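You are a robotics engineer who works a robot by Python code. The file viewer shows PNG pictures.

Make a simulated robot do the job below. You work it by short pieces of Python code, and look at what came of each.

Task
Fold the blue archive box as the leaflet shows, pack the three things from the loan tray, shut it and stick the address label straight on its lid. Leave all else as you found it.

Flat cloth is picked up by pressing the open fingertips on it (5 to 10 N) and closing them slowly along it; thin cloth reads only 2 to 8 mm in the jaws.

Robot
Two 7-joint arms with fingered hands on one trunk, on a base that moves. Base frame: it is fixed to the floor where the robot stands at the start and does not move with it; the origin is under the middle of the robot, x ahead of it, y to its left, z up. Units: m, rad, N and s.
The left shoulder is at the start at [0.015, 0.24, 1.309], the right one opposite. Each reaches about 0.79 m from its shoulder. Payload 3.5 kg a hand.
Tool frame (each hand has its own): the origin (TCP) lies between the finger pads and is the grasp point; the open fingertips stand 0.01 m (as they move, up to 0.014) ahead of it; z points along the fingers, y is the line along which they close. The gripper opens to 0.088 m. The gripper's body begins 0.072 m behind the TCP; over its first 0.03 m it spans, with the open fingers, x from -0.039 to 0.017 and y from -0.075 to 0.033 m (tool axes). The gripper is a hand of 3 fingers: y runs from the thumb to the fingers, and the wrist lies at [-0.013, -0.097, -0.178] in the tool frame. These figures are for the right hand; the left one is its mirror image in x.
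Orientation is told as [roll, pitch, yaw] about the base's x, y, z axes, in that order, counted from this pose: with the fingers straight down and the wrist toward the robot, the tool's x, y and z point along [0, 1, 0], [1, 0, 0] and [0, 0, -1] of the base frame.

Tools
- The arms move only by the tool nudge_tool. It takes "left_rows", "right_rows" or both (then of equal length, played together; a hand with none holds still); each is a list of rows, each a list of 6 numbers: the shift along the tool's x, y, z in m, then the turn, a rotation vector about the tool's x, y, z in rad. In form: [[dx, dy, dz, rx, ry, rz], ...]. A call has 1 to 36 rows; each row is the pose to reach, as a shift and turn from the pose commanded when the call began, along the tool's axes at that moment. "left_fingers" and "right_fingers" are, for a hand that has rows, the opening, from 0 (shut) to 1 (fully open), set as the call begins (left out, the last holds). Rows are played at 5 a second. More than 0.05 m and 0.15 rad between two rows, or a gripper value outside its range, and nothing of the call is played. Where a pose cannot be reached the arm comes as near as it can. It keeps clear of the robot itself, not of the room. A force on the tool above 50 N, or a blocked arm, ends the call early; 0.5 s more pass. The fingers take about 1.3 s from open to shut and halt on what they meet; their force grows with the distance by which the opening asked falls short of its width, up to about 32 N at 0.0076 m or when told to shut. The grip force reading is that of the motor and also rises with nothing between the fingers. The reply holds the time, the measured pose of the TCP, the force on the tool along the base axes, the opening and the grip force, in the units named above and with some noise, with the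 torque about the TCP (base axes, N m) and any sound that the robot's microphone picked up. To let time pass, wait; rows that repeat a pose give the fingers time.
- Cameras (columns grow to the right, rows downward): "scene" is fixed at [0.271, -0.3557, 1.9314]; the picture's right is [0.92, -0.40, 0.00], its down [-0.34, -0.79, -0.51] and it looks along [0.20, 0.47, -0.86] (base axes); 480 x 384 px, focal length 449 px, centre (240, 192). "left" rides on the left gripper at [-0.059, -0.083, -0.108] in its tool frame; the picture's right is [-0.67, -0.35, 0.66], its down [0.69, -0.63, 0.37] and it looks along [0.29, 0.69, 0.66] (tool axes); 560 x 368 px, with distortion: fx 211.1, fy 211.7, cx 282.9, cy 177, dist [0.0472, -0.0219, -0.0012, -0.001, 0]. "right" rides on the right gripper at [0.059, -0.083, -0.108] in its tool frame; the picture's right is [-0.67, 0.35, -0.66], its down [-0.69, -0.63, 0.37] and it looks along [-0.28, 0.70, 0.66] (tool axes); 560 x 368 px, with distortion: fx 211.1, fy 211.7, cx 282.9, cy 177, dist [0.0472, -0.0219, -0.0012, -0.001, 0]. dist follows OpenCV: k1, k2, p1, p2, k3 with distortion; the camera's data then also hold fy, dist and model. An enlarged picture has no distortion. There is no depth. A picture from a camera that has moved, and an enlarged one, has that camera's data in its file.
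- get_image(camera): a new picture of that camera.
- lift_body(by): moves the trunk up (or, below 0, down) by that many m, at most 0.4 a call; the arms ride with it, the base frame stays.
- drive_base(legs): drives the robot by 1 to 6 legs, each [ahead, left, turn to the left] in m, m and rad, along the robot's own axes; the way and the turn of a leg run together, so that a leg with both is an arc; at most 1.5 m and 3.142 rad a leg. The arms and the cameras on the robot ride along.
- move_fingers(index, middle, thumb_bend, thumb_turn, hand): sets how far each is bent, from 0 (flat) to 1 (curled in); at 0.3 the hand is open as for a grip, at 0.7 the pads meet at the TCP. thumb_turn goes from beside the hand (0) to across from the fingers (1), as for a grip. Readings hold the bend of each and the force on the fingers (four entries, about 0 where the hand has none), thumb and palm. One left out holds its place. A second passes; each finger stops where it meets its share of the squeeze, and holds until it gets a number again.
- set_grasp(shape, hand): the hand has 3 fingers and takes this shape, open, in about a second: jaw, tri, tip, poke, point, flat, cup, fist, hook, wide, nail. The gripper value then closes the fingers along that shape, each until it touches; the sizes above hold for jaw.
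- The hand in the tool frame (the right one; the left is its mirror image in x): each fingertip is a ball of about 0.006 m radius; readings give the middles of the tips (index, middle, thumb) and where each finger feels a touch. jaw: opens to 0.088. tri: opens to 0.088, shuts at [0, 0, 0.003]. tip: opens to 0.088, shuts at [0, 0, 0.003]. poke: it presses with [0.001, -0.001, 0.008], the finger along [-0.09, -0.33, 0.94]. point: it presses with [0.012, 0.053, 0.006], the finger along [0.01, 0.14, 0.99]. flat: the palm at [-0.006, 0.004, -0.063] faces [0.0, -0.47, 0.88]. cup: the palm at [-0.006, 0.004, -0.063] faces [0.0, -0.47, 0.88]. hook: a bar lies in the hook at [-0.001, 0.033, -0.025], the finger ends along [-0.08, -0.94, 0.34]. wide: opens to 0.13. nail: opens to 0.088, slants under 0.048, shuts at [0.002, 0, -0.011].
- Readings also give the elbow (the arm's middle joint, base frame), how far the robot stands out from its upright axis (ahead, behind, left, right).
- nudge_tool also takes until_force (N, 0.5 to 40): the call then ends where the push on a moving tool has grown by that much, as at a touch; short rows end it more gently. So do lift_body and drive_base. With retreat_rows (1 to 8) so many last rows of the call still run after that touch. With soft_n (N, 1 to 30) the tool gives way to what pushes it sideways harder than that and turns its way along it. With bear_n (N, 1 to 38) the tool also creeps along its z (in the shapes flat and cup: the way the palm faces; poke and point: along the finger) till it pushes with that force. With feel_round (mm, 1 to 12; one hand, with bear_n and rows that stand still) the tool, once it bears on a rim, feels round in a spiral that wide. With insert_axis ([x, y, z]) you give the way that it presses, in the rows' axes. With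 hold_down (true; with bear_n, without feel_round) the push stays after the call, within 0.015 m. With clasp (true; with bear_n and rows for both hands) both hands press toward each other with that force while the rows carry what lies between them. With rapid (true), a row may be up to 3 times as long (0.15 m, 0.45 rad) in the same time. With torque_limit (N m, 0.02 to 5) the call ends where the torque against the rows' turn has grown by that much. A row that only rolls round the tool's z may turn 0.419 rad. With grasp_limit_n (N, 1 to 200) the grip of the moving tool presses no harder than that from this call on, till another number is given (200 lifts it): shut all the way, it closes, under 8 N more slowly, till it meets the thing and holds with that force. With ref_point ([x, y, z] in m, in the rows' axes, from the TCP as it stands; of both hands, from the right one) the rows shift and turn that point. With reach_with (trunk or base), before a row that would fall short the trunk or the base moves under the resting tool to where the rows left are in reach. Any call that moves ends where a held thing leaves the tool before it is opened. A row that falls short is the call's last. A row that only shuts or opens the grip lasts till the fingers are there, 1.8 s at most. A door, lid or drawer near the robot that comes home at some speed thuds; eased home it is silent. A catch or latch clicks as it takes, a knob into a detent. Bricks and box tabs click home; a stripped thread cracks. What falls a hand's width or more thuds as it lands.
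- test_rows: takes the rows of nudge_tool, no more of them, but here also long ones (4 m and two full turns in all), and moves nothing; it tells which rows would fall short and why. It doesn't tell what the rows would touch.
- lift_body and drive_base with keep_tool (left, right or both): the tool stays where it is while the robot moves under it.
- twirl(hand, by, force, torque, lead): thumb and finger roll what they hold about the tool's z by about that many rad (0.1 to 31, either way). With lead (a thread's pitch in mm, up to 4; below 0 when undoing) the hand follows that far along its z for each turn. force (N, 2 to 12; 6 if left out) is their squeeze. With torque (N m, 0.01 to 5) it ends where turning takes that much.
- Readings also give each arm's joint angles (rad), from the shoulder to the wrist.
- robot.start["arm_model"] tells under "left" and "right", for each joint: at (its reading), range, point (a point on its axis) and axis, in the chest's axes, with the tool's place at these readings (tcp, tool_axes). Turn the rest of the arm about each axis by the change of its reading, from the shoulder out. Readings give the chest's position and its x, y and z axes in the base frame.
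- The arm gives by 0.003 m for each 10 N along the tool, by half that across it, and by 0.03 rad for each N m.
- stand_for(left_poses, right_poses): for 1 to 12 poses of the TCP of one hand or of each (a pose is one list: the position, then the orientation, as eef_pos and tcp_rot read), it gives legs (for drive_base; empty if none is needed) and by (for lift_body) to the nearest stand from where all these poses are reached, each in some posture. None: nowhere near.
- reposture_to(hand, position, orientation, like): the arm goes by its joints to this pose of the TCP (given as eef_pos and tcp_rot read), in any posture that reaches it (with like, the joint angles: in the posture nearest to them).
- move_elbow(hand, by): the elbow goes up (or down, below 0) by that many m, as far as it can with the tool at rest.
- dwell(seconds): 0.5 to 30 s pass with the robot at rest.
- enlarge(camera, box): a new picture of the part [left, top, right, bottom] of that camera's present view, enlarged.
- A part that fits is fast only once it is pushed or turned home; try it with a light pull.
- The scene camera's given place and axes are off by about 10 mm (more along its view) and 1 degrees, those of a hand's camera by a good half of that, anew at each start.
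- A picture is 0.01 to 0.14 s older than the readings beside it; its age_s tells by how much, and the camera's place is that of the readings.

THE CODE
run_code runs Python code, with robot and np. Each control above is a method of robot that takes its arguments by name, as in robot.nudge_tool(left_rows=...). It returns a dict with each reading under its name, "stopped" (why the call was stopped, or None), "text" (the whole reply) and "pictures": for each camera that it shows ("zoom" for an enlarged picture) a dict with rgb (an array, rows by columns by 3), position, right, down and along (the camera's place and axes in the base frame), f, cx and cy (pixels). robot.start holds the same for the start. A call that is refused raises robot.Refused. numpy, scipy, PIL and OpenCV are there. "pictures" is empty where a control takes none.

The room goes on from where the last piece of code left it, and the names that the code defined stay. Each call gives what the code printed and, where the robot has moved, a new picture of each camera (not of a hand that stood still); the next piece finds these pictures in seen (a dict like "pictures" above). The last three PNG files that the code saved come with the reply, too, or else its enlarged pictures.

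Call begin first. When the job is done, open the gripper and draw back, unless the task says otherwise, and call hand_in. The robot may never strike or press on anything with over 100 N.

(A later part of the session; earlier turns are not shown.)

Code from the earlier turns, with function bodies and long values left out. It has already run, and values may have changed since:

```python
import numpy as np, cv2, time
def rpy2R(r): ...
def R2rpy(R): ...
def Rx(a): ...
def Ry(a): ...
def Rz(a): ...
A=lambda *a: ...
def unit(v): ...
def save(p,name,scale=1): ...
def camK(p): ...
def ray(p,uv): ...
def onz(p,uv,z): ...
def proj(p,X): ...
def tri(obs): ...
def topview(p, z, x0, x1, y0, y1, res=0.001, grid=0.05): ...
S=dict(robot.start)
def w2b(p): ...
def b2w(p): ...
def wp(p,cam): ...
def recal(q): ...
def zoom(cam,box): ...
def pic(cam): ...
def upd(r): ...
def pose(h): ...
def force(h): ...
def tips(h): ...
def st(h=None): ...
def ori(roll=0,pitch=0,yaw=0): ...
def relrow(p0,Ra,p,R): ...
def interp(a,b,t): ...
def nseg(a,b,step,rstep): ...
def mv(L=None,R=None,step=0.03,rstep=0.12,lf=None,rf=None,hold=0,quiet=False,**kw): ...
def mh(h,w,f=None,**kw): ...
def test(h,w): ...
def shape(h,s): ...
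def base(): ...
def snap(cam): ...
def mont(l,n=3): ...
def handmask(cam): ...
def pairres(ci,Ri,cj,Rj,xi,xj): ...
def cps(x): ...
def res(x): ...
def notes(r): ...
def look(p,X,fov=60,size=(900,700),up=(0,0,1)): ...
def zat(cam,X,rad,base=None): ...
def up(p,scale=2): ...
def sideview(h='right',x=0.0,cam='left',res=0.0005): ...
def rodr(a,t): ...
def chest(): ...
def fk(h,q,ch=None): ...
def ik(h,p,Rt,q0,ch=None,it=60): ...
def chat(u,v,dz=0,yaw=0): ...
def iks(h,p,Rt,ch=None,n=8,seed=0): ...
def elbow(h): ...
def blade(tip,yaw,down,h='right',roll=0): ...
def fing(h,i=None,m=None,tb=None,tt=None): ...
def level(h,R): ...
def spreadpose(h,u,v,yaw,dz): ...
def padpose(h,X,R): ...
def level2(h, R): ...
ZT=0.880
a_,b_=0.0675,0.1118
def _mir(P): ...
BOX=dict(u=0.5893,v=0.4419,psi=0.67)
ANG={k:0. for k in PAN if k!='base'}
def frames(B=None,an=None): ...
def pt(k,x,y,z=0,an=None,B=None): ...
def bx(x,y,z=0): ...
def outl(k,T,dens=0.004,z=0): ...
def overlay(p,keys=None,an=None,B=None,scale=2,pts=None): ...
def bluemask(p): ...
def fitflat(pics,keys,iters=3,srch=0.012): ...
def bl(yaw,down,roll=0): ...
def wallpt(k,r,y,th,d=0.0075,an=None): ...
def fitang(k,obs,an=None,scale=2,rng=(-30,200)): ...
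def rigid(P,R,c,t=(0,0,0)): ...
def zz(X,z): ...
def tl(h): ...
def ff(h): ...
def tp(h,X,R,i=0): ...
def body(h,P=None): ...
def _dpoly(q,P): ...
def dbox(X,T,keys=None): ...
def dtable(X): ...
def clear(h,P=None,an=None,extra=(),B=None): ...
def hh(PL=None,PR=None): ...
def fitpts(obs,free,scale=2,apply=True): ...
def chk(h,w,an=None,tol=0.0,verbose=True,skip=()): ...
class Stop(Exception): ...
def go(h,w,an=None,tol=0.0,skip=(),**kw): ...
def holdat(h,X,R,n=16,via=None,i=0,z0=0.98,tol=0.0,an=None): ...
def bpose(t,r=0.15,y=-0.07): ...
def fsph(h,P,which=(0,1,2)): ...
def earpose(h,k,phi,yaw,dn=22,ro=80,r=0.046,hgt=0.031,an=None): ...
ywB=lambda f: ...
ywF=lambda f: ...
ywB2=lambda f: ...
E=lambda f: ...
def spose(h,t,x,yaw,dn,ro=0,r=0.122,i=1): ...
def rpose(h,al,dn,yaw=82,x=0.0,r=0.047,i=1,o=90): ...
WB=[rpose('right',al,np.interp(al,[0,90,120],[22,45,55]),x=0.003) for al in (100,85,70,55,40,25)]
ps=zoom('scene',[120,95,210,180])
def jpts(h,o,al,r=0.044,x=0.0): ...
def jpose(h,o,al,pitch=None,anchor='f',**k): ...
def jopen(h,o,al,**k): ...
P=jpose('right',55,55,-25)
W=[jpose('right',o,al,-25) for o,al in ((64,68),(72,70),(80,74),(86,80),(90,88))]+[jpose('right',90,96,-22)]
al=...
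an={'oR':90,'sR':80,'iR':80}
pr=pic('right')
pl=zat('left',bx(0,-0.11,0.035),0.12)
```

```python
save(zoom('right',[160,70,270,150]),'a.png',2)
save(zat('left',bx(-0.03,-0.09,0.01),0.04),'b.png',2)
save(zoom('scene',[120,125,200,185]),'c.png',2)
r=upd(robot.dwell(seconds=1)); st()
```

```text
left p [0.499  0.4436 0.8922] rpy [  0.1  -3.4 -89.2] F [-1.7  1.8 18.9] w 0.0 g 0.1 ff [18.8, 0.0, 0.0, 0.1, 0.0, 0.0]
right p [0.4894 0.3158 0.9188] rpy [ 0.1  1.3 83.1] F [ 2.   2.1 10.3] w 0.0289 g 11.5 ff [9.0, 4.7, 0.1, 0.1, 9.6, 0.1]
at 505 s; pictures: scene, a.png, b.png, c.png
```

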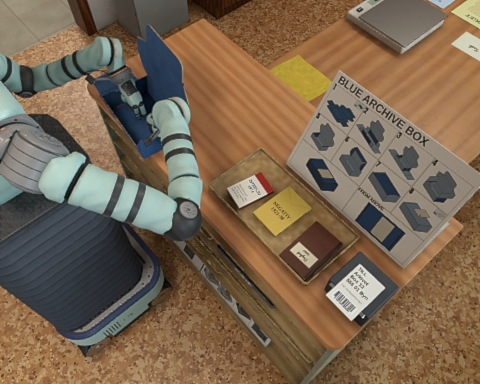

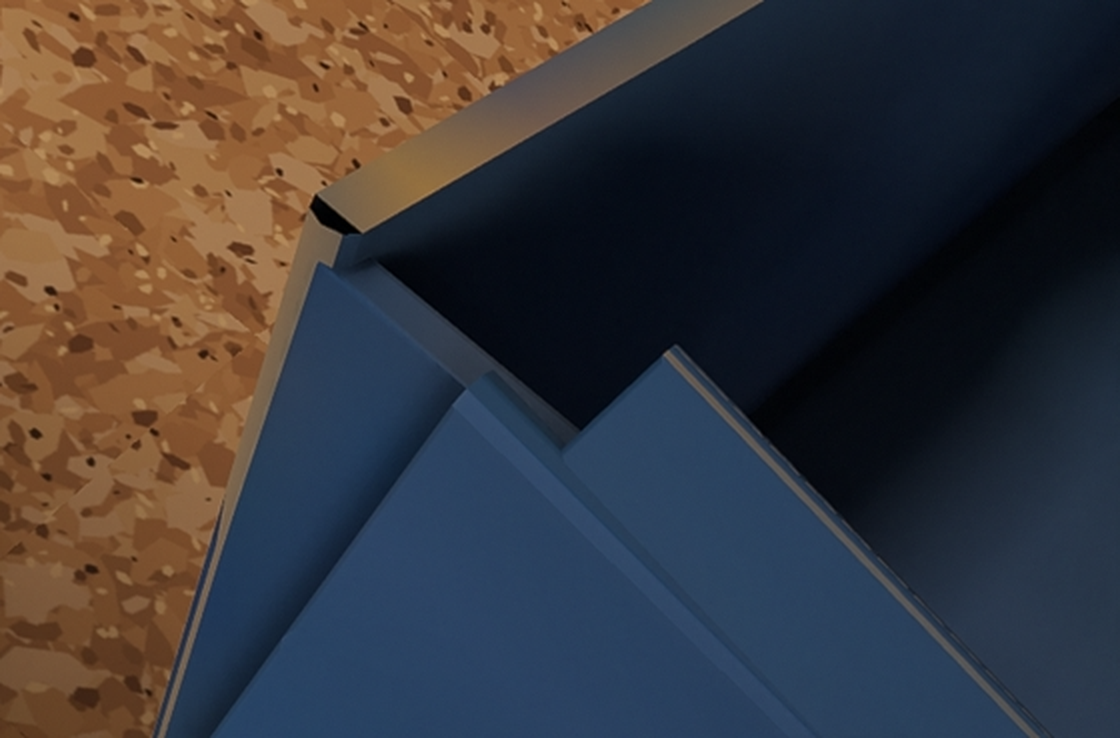

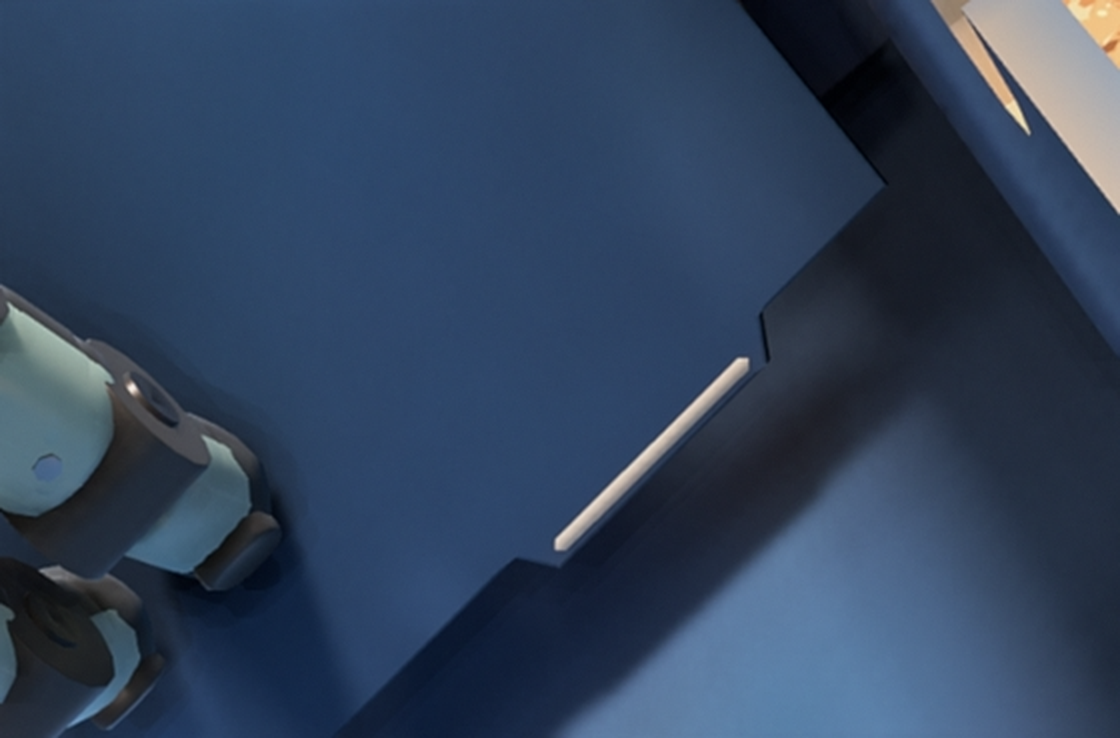

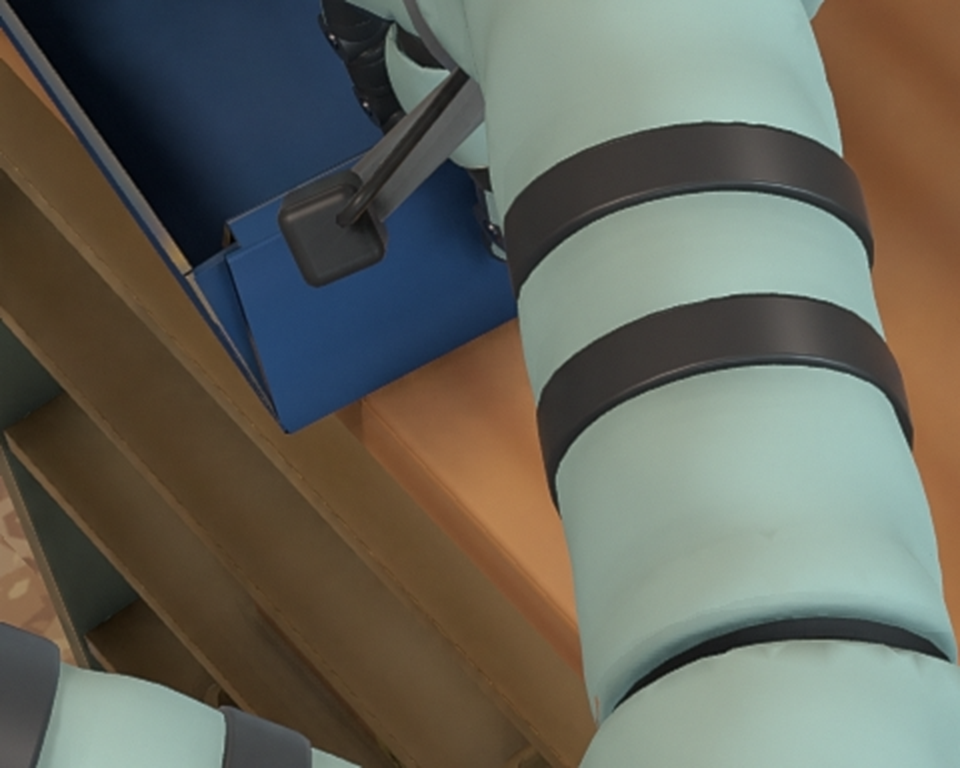

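```python
pa=zoom('right',[160,70,270,150]); pb=zoom('scene',[120,125,200,185]); pc=zat('left',bx(-0.04,-0.10,0.05),0.06); save(pc,'a.png',2)
def tobox(X):
    R,t=frames()['base']; return R.T@(np.array(X)-t)
def tri2(obs,scale=2):
    X,e=tri([(p,(np.array(uv)+.5)/scale-.5) for p,uv in obs]); return tobox(X),np.round(e,4)
print('outer top',tri2([(pa,(468,390)),(pb,(228,262))]))
print('strip root',tri2([(pa,(563,455)),(pb,(240,249))]))
print('strip end',tri2([(pa,(668,353)),(pb,(228,222))]))
print('front wall corner',tri2([(pa,(318,195)),(pb,(183,275))]))
```

```text
outer top (array([-0.0669, -0.1101,  0.0621]), array([0.0004, 0.0004]))
strip root (array([-0.0625, -0.1068,  0.0601]), array([0.0003, 0.0003]))
strip end (array([-0.0623, -0.1035,  0.0666]), array([0.0004, 0.0004]))
front wall corner (array([-0.0772, -0.1077,  0.062 ]), array([0.0002, 0.0002]))
at 505 s; pictures: a.png
```

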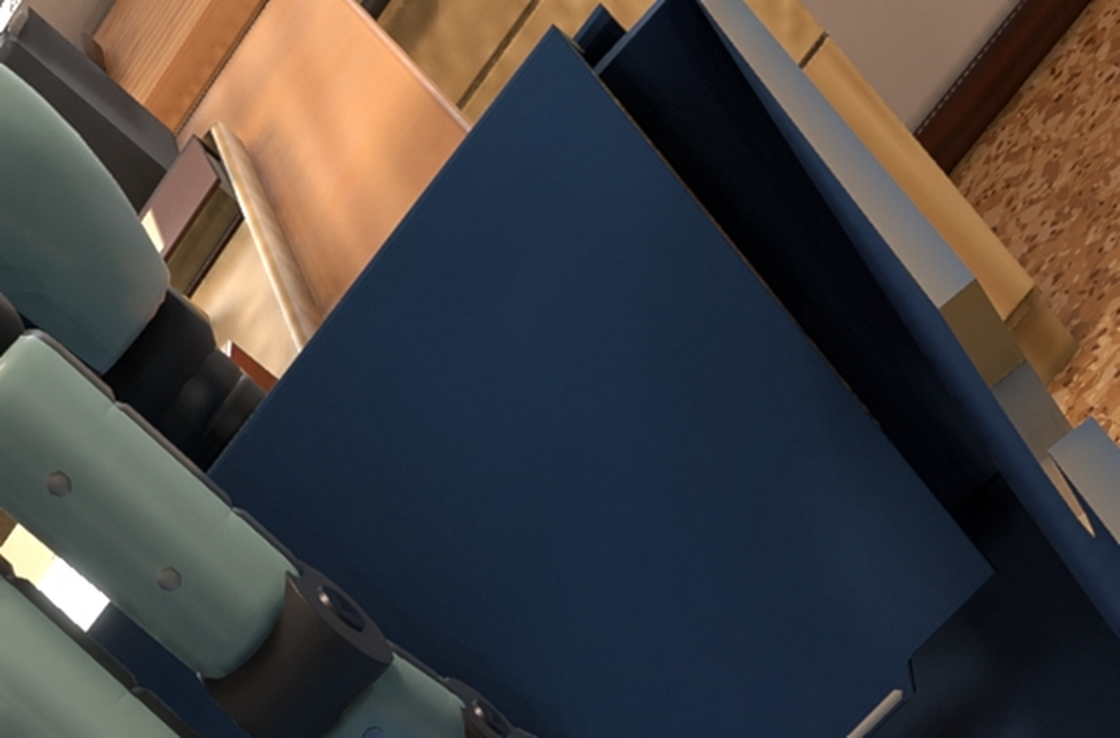

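```python
r=mv(R=jpose('right',90,132,anchor='m'),rf=jopen('right',90,128),step=0.004,rstep=0.05,hold=2); st('right')
ANG.update(oR=90,sR=35,iR=95)
p,R=pose('left'); go('left',[(p+A(0,0,0.02),None),(p+A(0,0.02,0.11),None),tp('left',bx(-0.01,0.14,0.13),bl(-90+BOX['psi'],30,0),0)],step=0.025)
shape('left','flat'); print(fing('left',0.05,0.05))
Rl=bl(-90+BOX['psi'],14,0)
def mp(h,X,R): return np.array(X)-R@(tl(h)[0]+tl(h)[1])/2,R
go('left',[mp('left',bx(0.002,0.082,0.095),Rl),mp('left',bx(0.002,0.082,0.072),Rl)],step=0.02); print([tobox(t) for t in tips('left')])
r=mv(L=mp('left',bx(0.002,0.082,0.04),Rl),step=0.003,until_force=4); print([tobox(t) for t in tips('left')]); st()
an={'F':90,'B':90}
pr=pic('right'); save(overlay(pr,an=an,keys=['oR','F','B','eFL','eBL']),'a.png'); pl=pic('left'); save(overlay(pl,an=an,keys=['F','B','eFL','eBL','lid']),'b.png')
ps=zoom('scene',[85,60,215,195]); save(overlay(ps,an=an,keys=['F','B','eFL','eBL','lid']),'c.png')
```

```text
right off target by 0.0043 m 0.8 deg
right p [0.4916 0.3201 0.926 ] rpy [-0.2 -6.5 82.7] F [0.1 0.4 1.8] w 0.0442 g 0.0 ff [0.5, 0.2, 0.0, 0.0, 0.0, 0.0]
   left off target by 0.0075 m 0.4 deg
[[-0.0089  0.0759 -0.0148]
 [ 0.0091  0.0835 -0.0114]
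 [-0.0337  0.0468 -0.0384]]
[array([-0.0078,  0.0873,  0.0703]), array([0.0101, 0.079 , 0.0715]), array([-0.0324,  0.1247,  0.0743])]
  > stopped in row 9 (left hand): the force on the tool changed by as much as was asked; the commanded pose now lies on the row's line, as far along as the tool got
   left off target by 0.0147 m 0.7 deg
[array([-0.0043,  0.0882,  0.0502]), array([0.0141, 0.0781, 0.0578]), array([-0.03  ,  0.1237,  0.0582])]
left p [0.5239 0.5557 0.8817] rpy [ -0.3 -33.6 -96.7] F [ 2.7 -1.5 10. ] w 0.0302 g 6.8 ff [8.7, 4.6, 0.1, 0.0, 0.0, 0.0]
right p [0.4912 0.3187 0.9263] rpy [-0.2 -6.6 82.7] F [-0.3  0.2  0.8] w 0.0423 g 0.2 ff [0.8, 0.0, 0.1, 0.0, 0.5, 0.1]
at 517 s; pictures: scene, right, left, a.png, b.png, c.png
```

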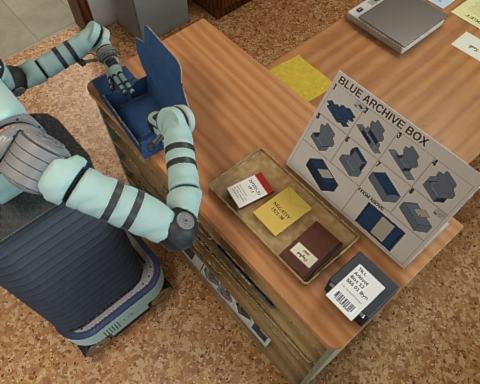

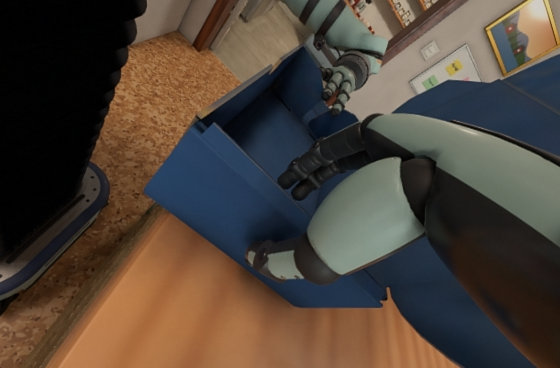

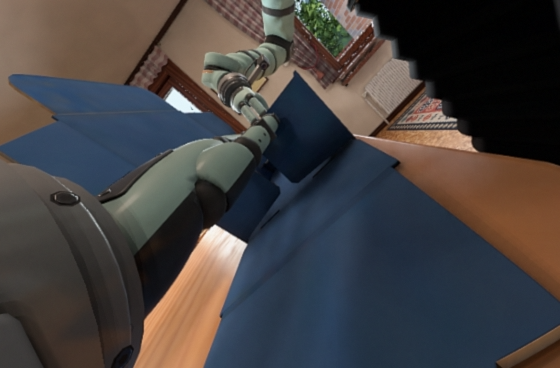

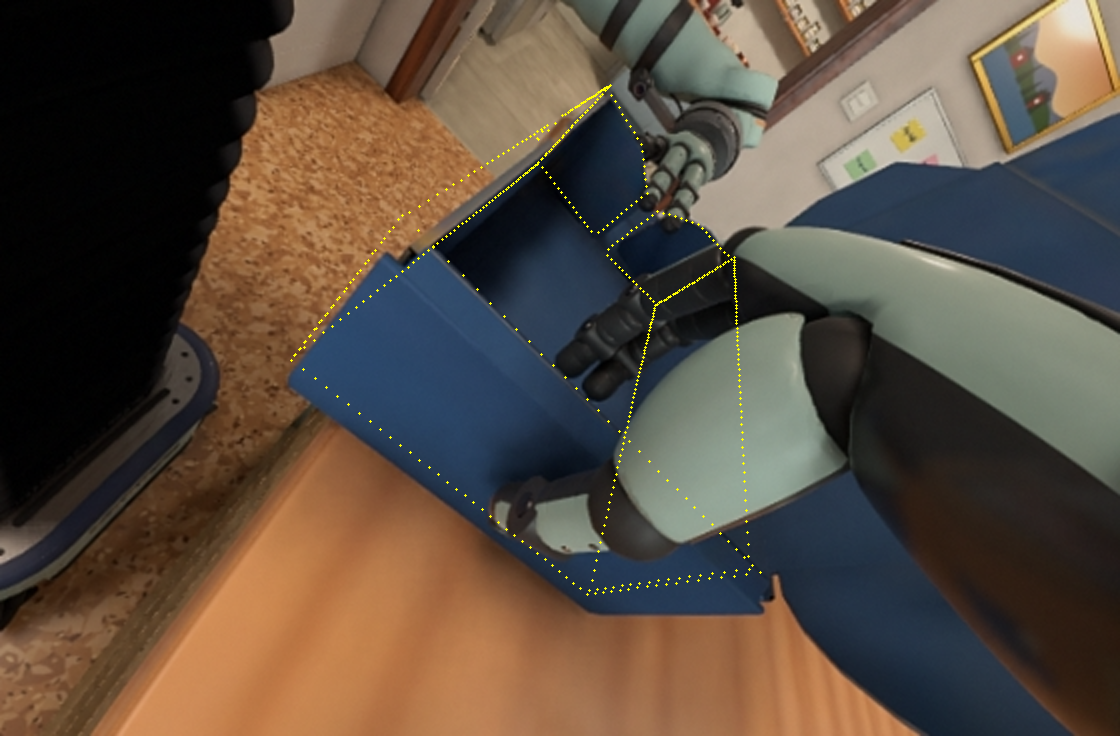

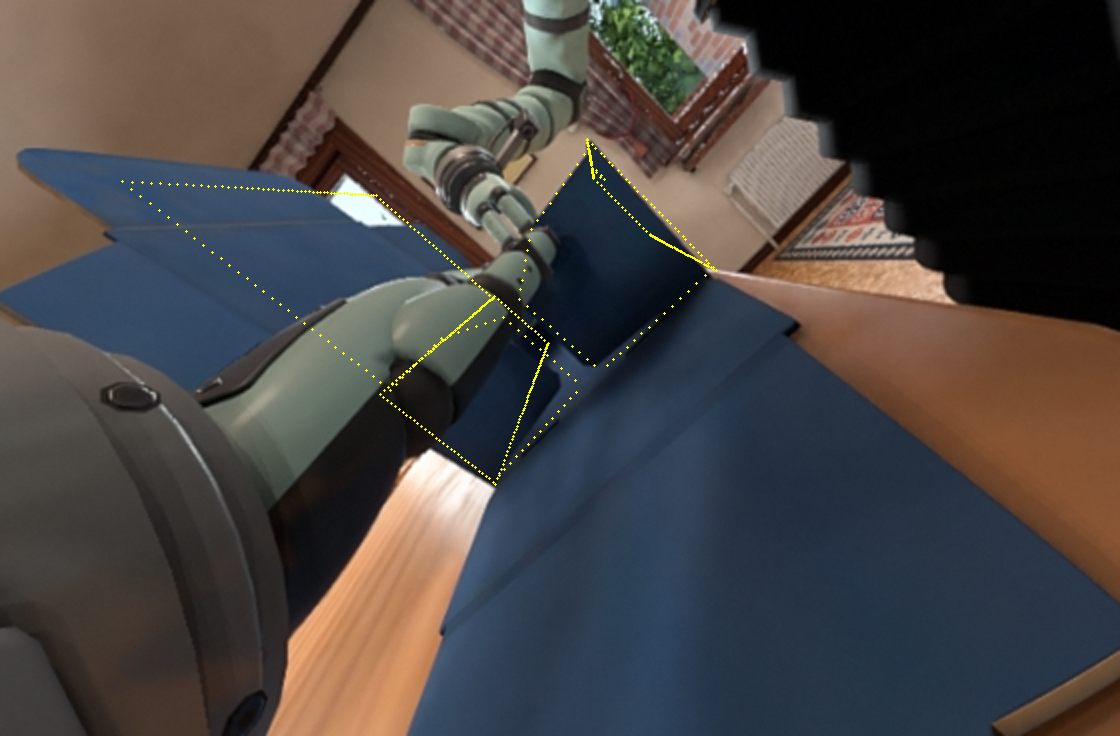

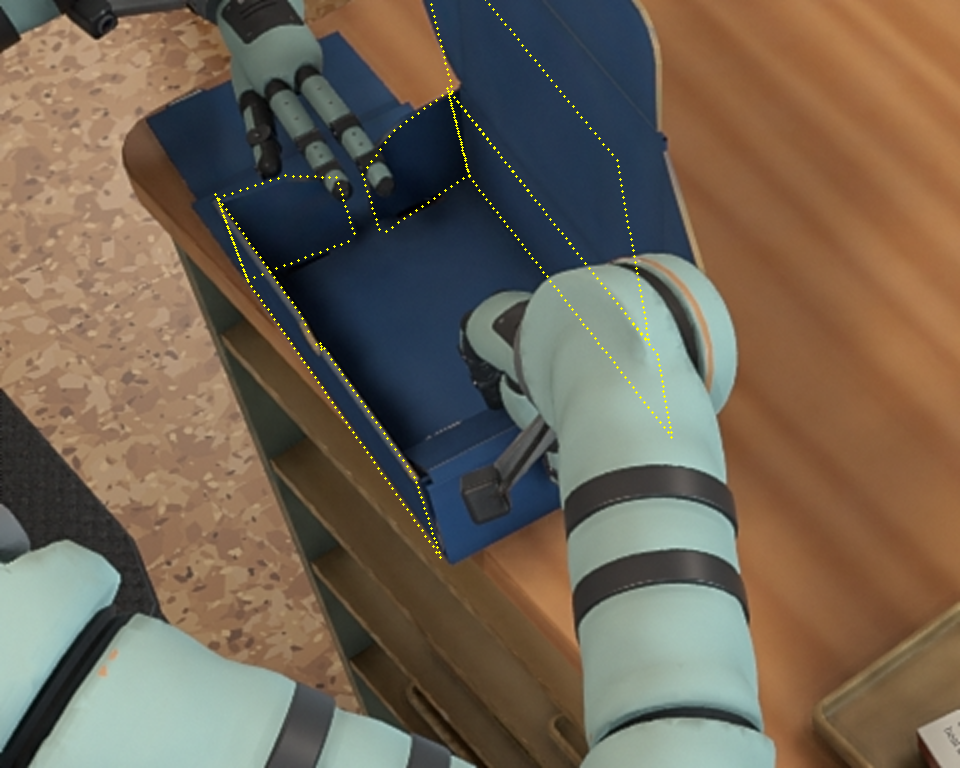

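```python
p,R=pose('left'); mv(L=(p+A(0,0,0.0015),None),hold=2); st('left')
ANG.update(F=90,B=88,lid=-6)
for al,op in ((145,145),(155,157),(163,167),(170,176)):
    P=jpose('right',90,al,anchor='m',pitch=0); P=(P[0]+A(0,0,0.001),P[1])
    r=mv(R=P,rf=jopen('right',90,op),step=0.004,rstep=0.05,hold=3,grasp_limit_n=16); print(al,np.round(force('right'),1),S['right_width'],ff('right'),'L',np.round(force('left'),1))
    if r['stopped'] or np.linalg.norm(force('right'))>14: break
print([tobox(t) for t in tips('right')])
save(zoom('right',[140,40,300,170]),'a.png',2); save(zoom('scene',[110,95,200,185]),'b.png',2)
```

```text
left off target by 0.0032 m 0.6 deg
left p [0.5226 0.558  0.8813] rpy [ -0.2 -33.1 -96.9] F [-0.3  0.1  2.4] w 0.0305 g 1.4 ff [1.1, 0.5, 0.0, 0.1, 0.1, 0.1]
145 [0.7 0.5 0.3] 0.0279 [0.5, 1.0, 0.1, 0.0, 0.7, 0.0] L [ 0.1 -0.4 -0.6]
155 [-0.5  0.2  0.4] 0.0276 [0.4, 0.8, 0.1, 0.1, 0.3, 0.0] L [ 0.2  0.6 -0.3]
163 [0.3 0.  0.7] 0.0167 [0.3, 1.1, 0.0, 0.0, 0.6, 0.1] L [0.  0.4 0.3]
170 [-0.5  0.7  1.4] 0.0105 [0.3, 1.3, 0.0, 0.0, 0.6, 0.0] L [-1.  -0.7  0.1]
[array([-0.0069, -0.0941,  0.029 ]), array([ 0.0067, -0.0952,  0.0286]), array([-0.0018, -0.1155,  0.0297])]
at 525 s; pictures: scene, right, a.png, b.png
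```

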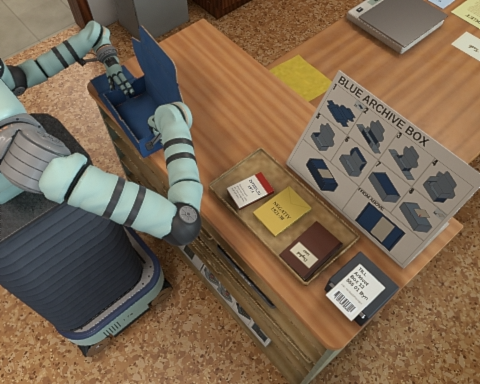

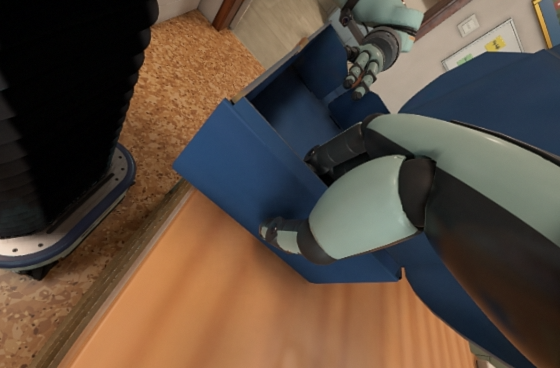

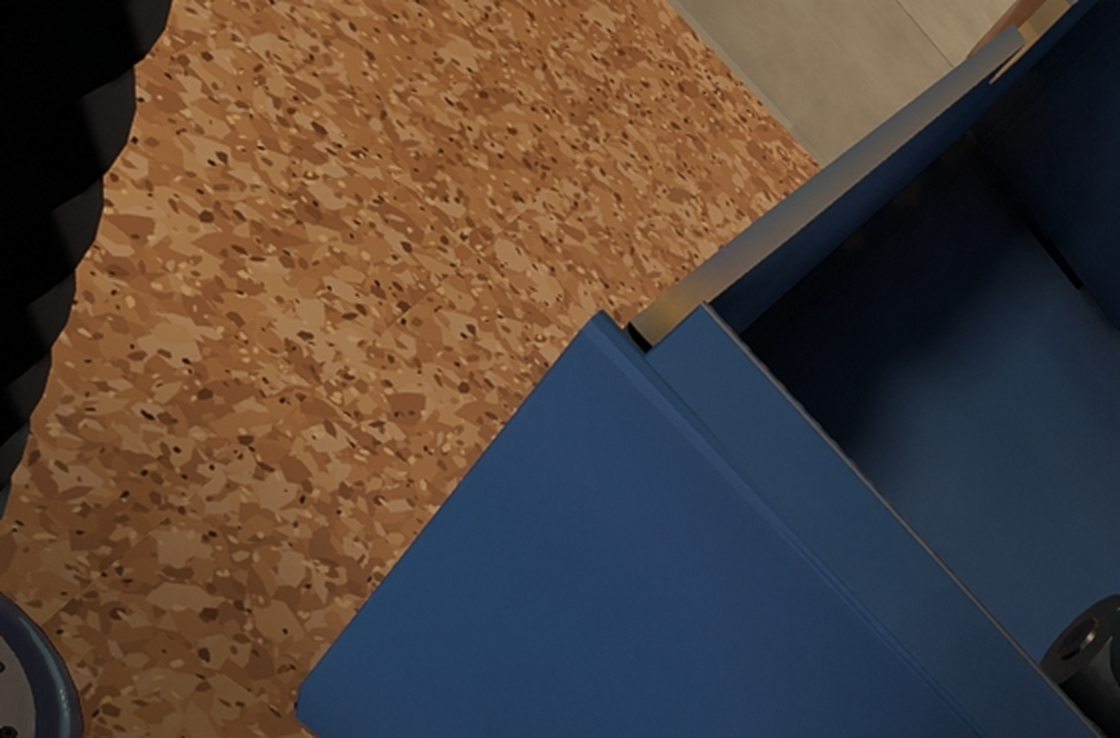

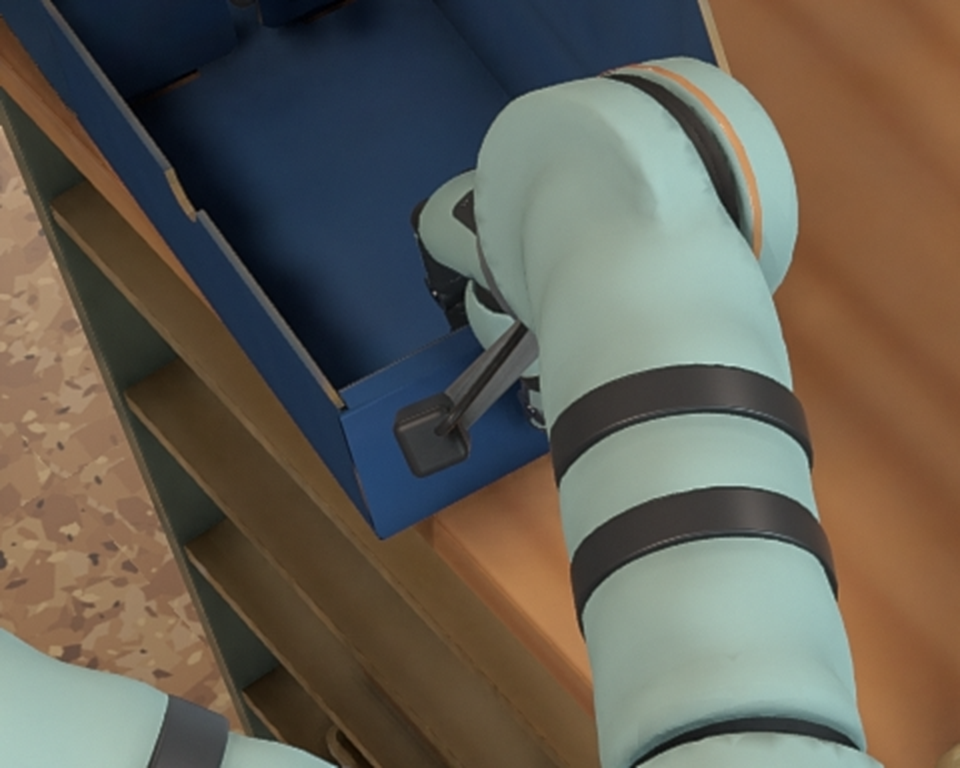

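```python
r=mv(R=(None,None),rf=0,hold=6,grasp_limit_n=16); st(); print([tobox(t) for t in tips('right')]); print(r['text'][-400:])
save(zoom('right',[140,40,300,170]),'a.png',2)
```

```text
left p [0.5231 0.5578 0.8808] rpy [  0.  -33.1 -97. ] F [-0.  -0.4 -0.1] w 0.0311 g 0.1 ff [0.1, 0.1, 0.1, 0.0, 0.1, 0.0]
right p [0.4883 0.3102 0.9131] rpy [ 0.1 -0.1 82.8] F [-0.5  0.1 -0.1] w 0.0108 g 15.7 ff [6.2, 5.0, 0.1, 0.0, 11.3, 0.0]
[array([-0.0057, -0.096 ,  0.029 ]), array([ 0.0075, -0.0971,  0.0284]), array([-0.0015, -0.1132,  0.0309])]
834, 2.08, 1.66, -1.196, -0.129]
right_elbow: [0.3155, 0.0789, 1.093]
right joints allow a turn about the tool's z of: [2.269, -4.189]
trunk travel left (down, up): [-0.309, 0.146]
robot x, y, heading: [-0.0139, 0.4552, 0.319]
stands out: [0.489, 0.25, 0.376, 0.53]
chest position: [-0.0232, 0.4495, 1.2324]
chest axes: [[0.9464, 0.3173, -0.0602], [-0.3179, 0.9481, 0.0002], [0.0572, 0.0189, 0.9982]]
at 527 s; pictures: scene, a.png
```

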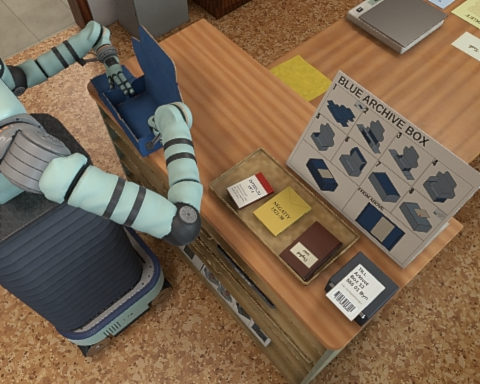

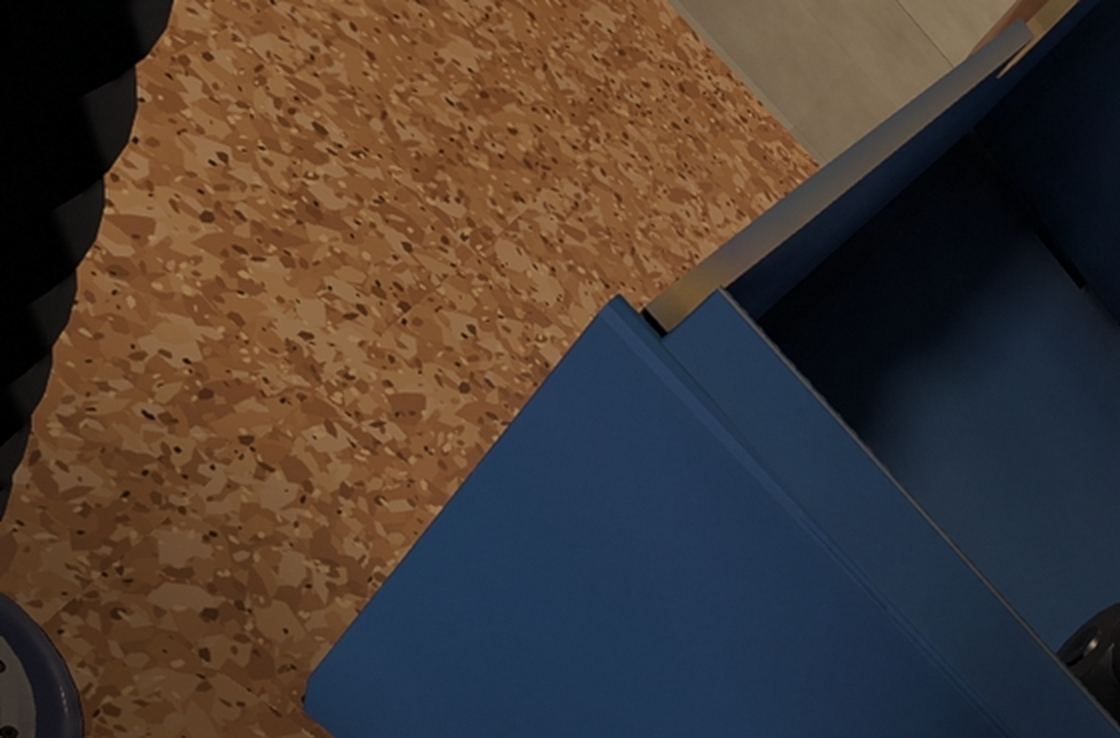

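```python
print([k for k in r.keys() if not k.startswith(('left_','right_'))])
p,R=pose('left'); go('left',[(p+A(0,0,0.04),None)],step=0.02)
Rl=Rz(BOX['psi'])@ori(0,-5,-75)
go('left',[(bx(0.0,0.03,0.075),Rl)],step=0.02,tol=-0.005)
pl=pic('left'); save(overlay(pl,an={'oR':90,'sR':90,'iR':90},keys=['base','iR']),'a.png')
pc=zat('left',bx(-0.02,-0.10,0.02),0.07); save(pc,'b.png',2)
```

```text
['stopped', 'text', 'time', "right joints allow a turn about the tool's z of", 'trunk travel left (down, up)', 'robot x, y, heading', 'stands out', 'chest position', 'chest axes', 'pictures']
at 529 s; pictures: scene, left, a.png, b.png
```

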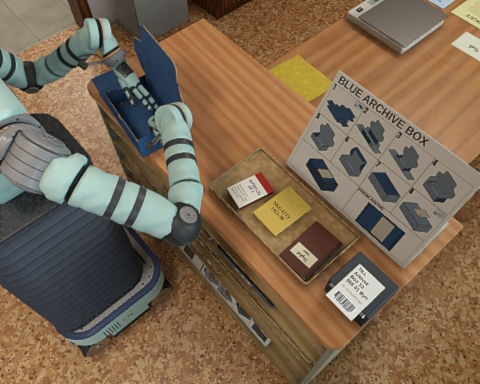

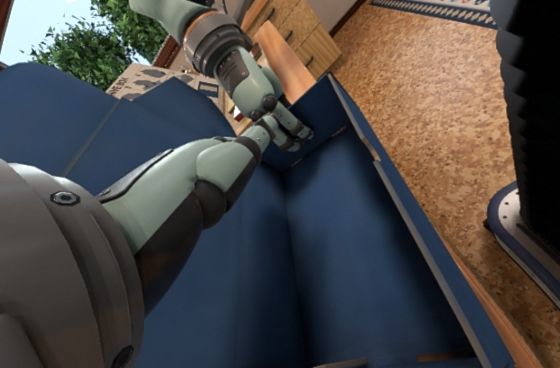

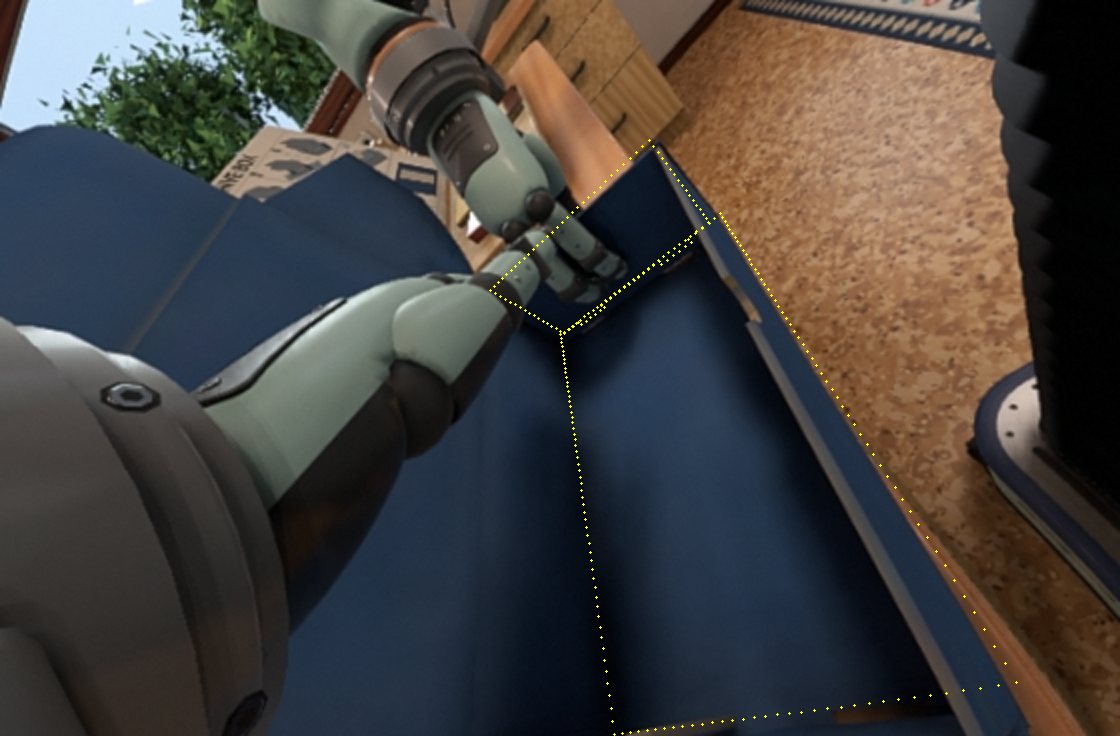

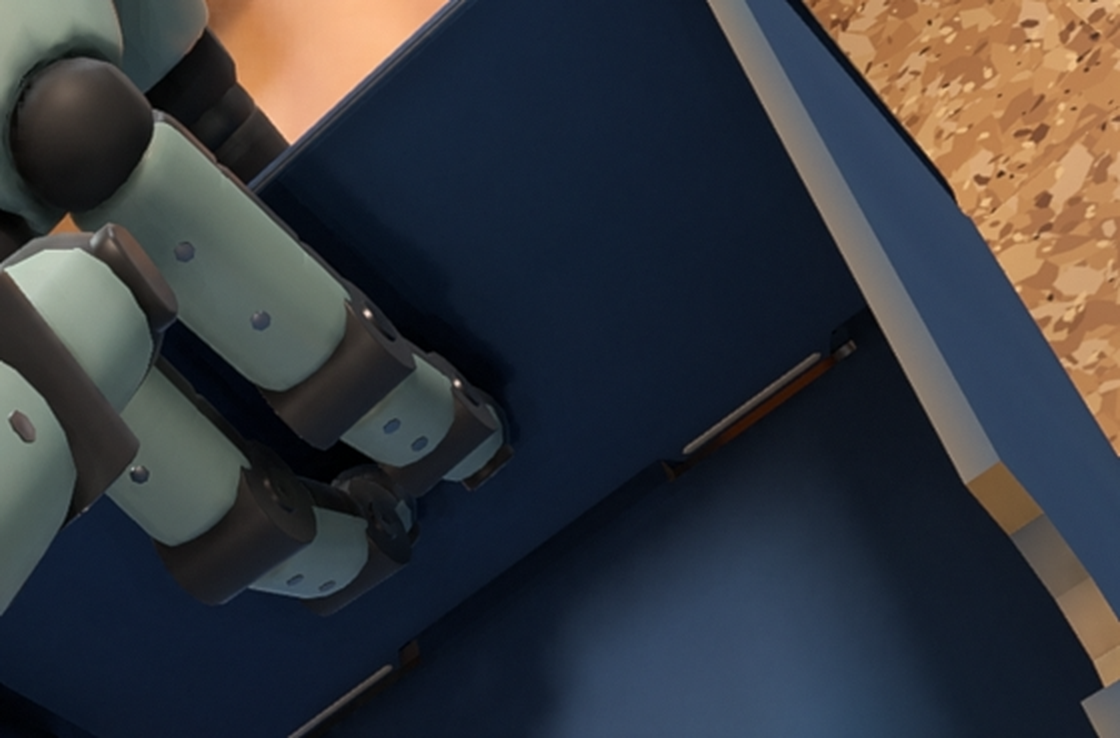

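```python
pa=zoom('right',[185,75,285,141]); pb=zoom('scene',[110,125,190,185]); pc=zoom('left',[285,45,380,107])
save(pa,'a.png',2); save(pb,'b.png',2); save(pc,'c.png',2)
```

```text
at 529 s; pictures: a.png, b.png, c.png
```

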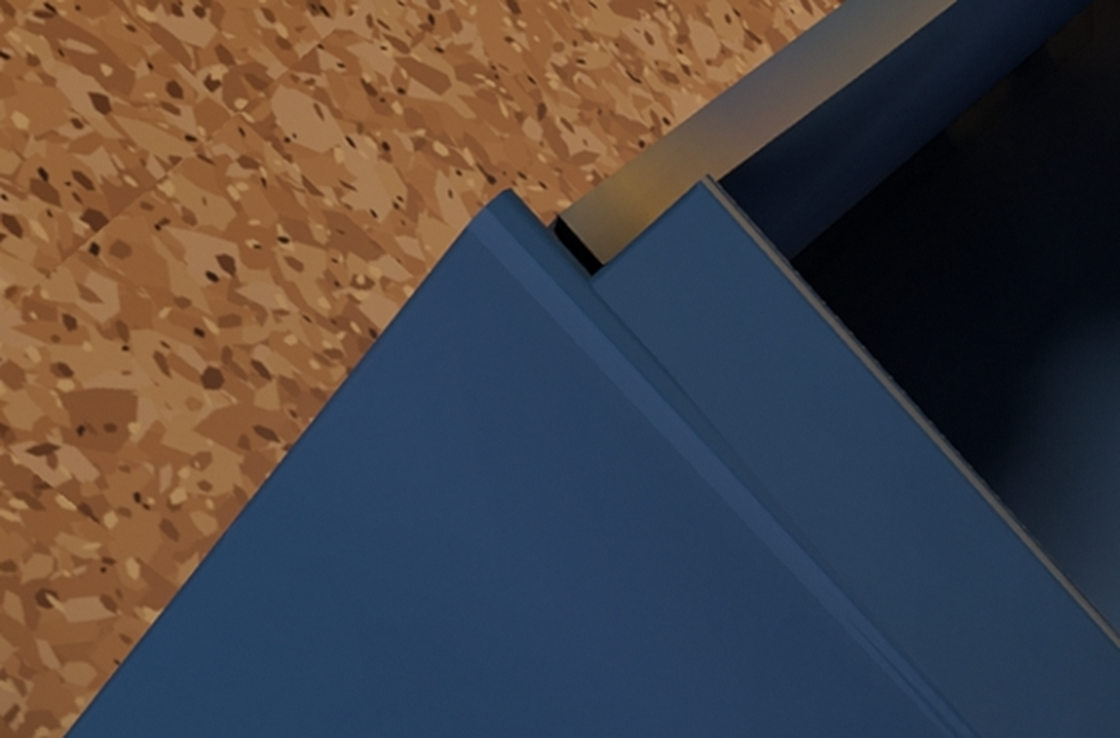

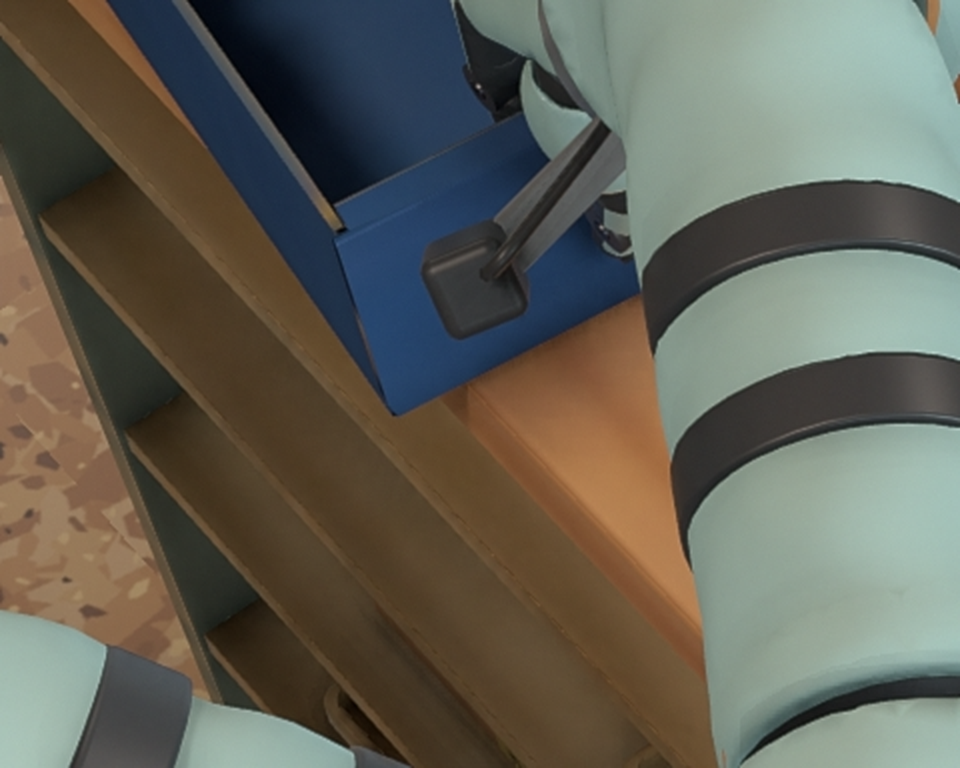

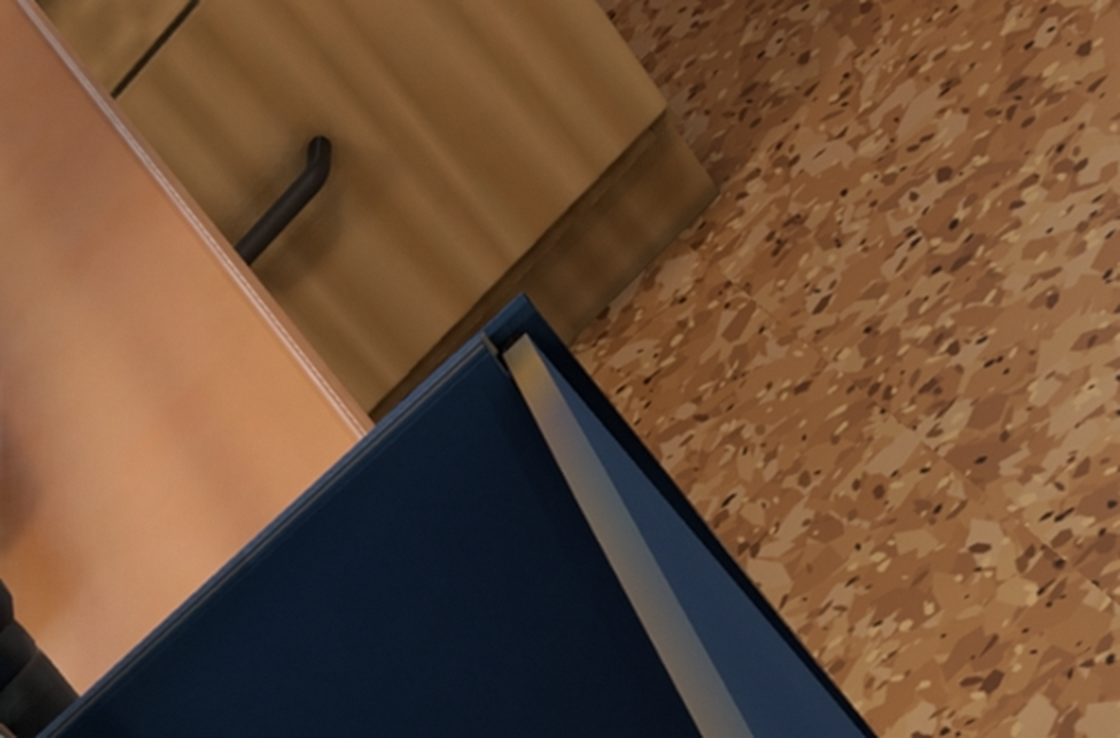

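```python
print('strip end',tri2([(pa,(703,179)),(pc,(483,333))]),tri2([(pa,(703,179)),(pb,(336,207))]))
print('strip root',tri2([(pa,(593,279)),(pb,(346,231))]))
print('outer top',tri2([(pa,(510,190)),(pc,(526,296))]),tri2([(pa,(487,208)),(pb,(337,240))]))
print('front wall corner',tri2([(pa,(562,213)),(pc,(526,335))]),tri2([(pa,(603,263)),(pc,(504,352))]))
print('outer bottom',tobox(onz(pb,(A(394,416)+.5)/2-.5,ZT)))
```

```text
strip end (array([-0.0627, -0.1   ,  0.0689]), array([0.0001, 0.0001])) (array([-0.063 , -0.0999,  0.0686]), array([0.0002, 0.0002]))
strip root (array([-0.0633, -0.1034,  0.0638]), array([0.0003, 0.0003]))
outer top (array([-0.0669, -0.1055,  0.0658]), array([0.0003, 0.0003])) (array([-0.0671, -0.1064,  0.0654]), array([0.0003, 0.0003]))
front wall corner (array([-0.0652, -0.1027,  0.0646]), array([0.0004, 0.0004])) (array([-0.063 , -0.1029,  0.0646]), array([0.0003, 0.0003]))
outer bottom [-0.0672 -0.1081 -0.0015]
at 529 s; pictures: none, as the robot has not moved
```

```python
BOX['v']+=0.004
p,R=pose('left'); go('left',[(p+A(0,0.06,0.05),None)],step=0.02)
P=pose('right'); mv(R=rigid(P,Rz(5),P[0],(0.028,0.022,0)),step=0.005,rstep=0.03); st('right')
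p,R=pose('right'); BOX['psi']+=4; c=p+Rz(BOX['psi'])@A(0,0.1085,0); BOX.update(u=c[0],v=c[1])
ps=zoom('scene',[70,30,240,190]); pl=pic('left'); pr=pic('right')
ANG.update(F=92,B=88,sR=34,iR=146,lid=-4,dR=10)
fitflat([ps,pl],['oL','iL'],srch=0.015,iters=4)
save(overlay(ps),'a.png'); save(overlay(pr),'b.png'); save(overlay(pl),'c.png')
```

```text
right p [0.5173 0.3335 0.9152] rpy [-0.1 -0.3 87.9] F [-0.8  0.6  0. ] w 0.0098 g 16.1 ff [6.7, 6.8, 0.0, 0.1, 13.6, 0.0]
fit {'u': 0.5284, 'v': 0.4413, 'psi': -4.7895} 29 grow 0.0014 med 0.0004
at 533 s; pictures: scene, right, left, a.png, b.png, c.png
```

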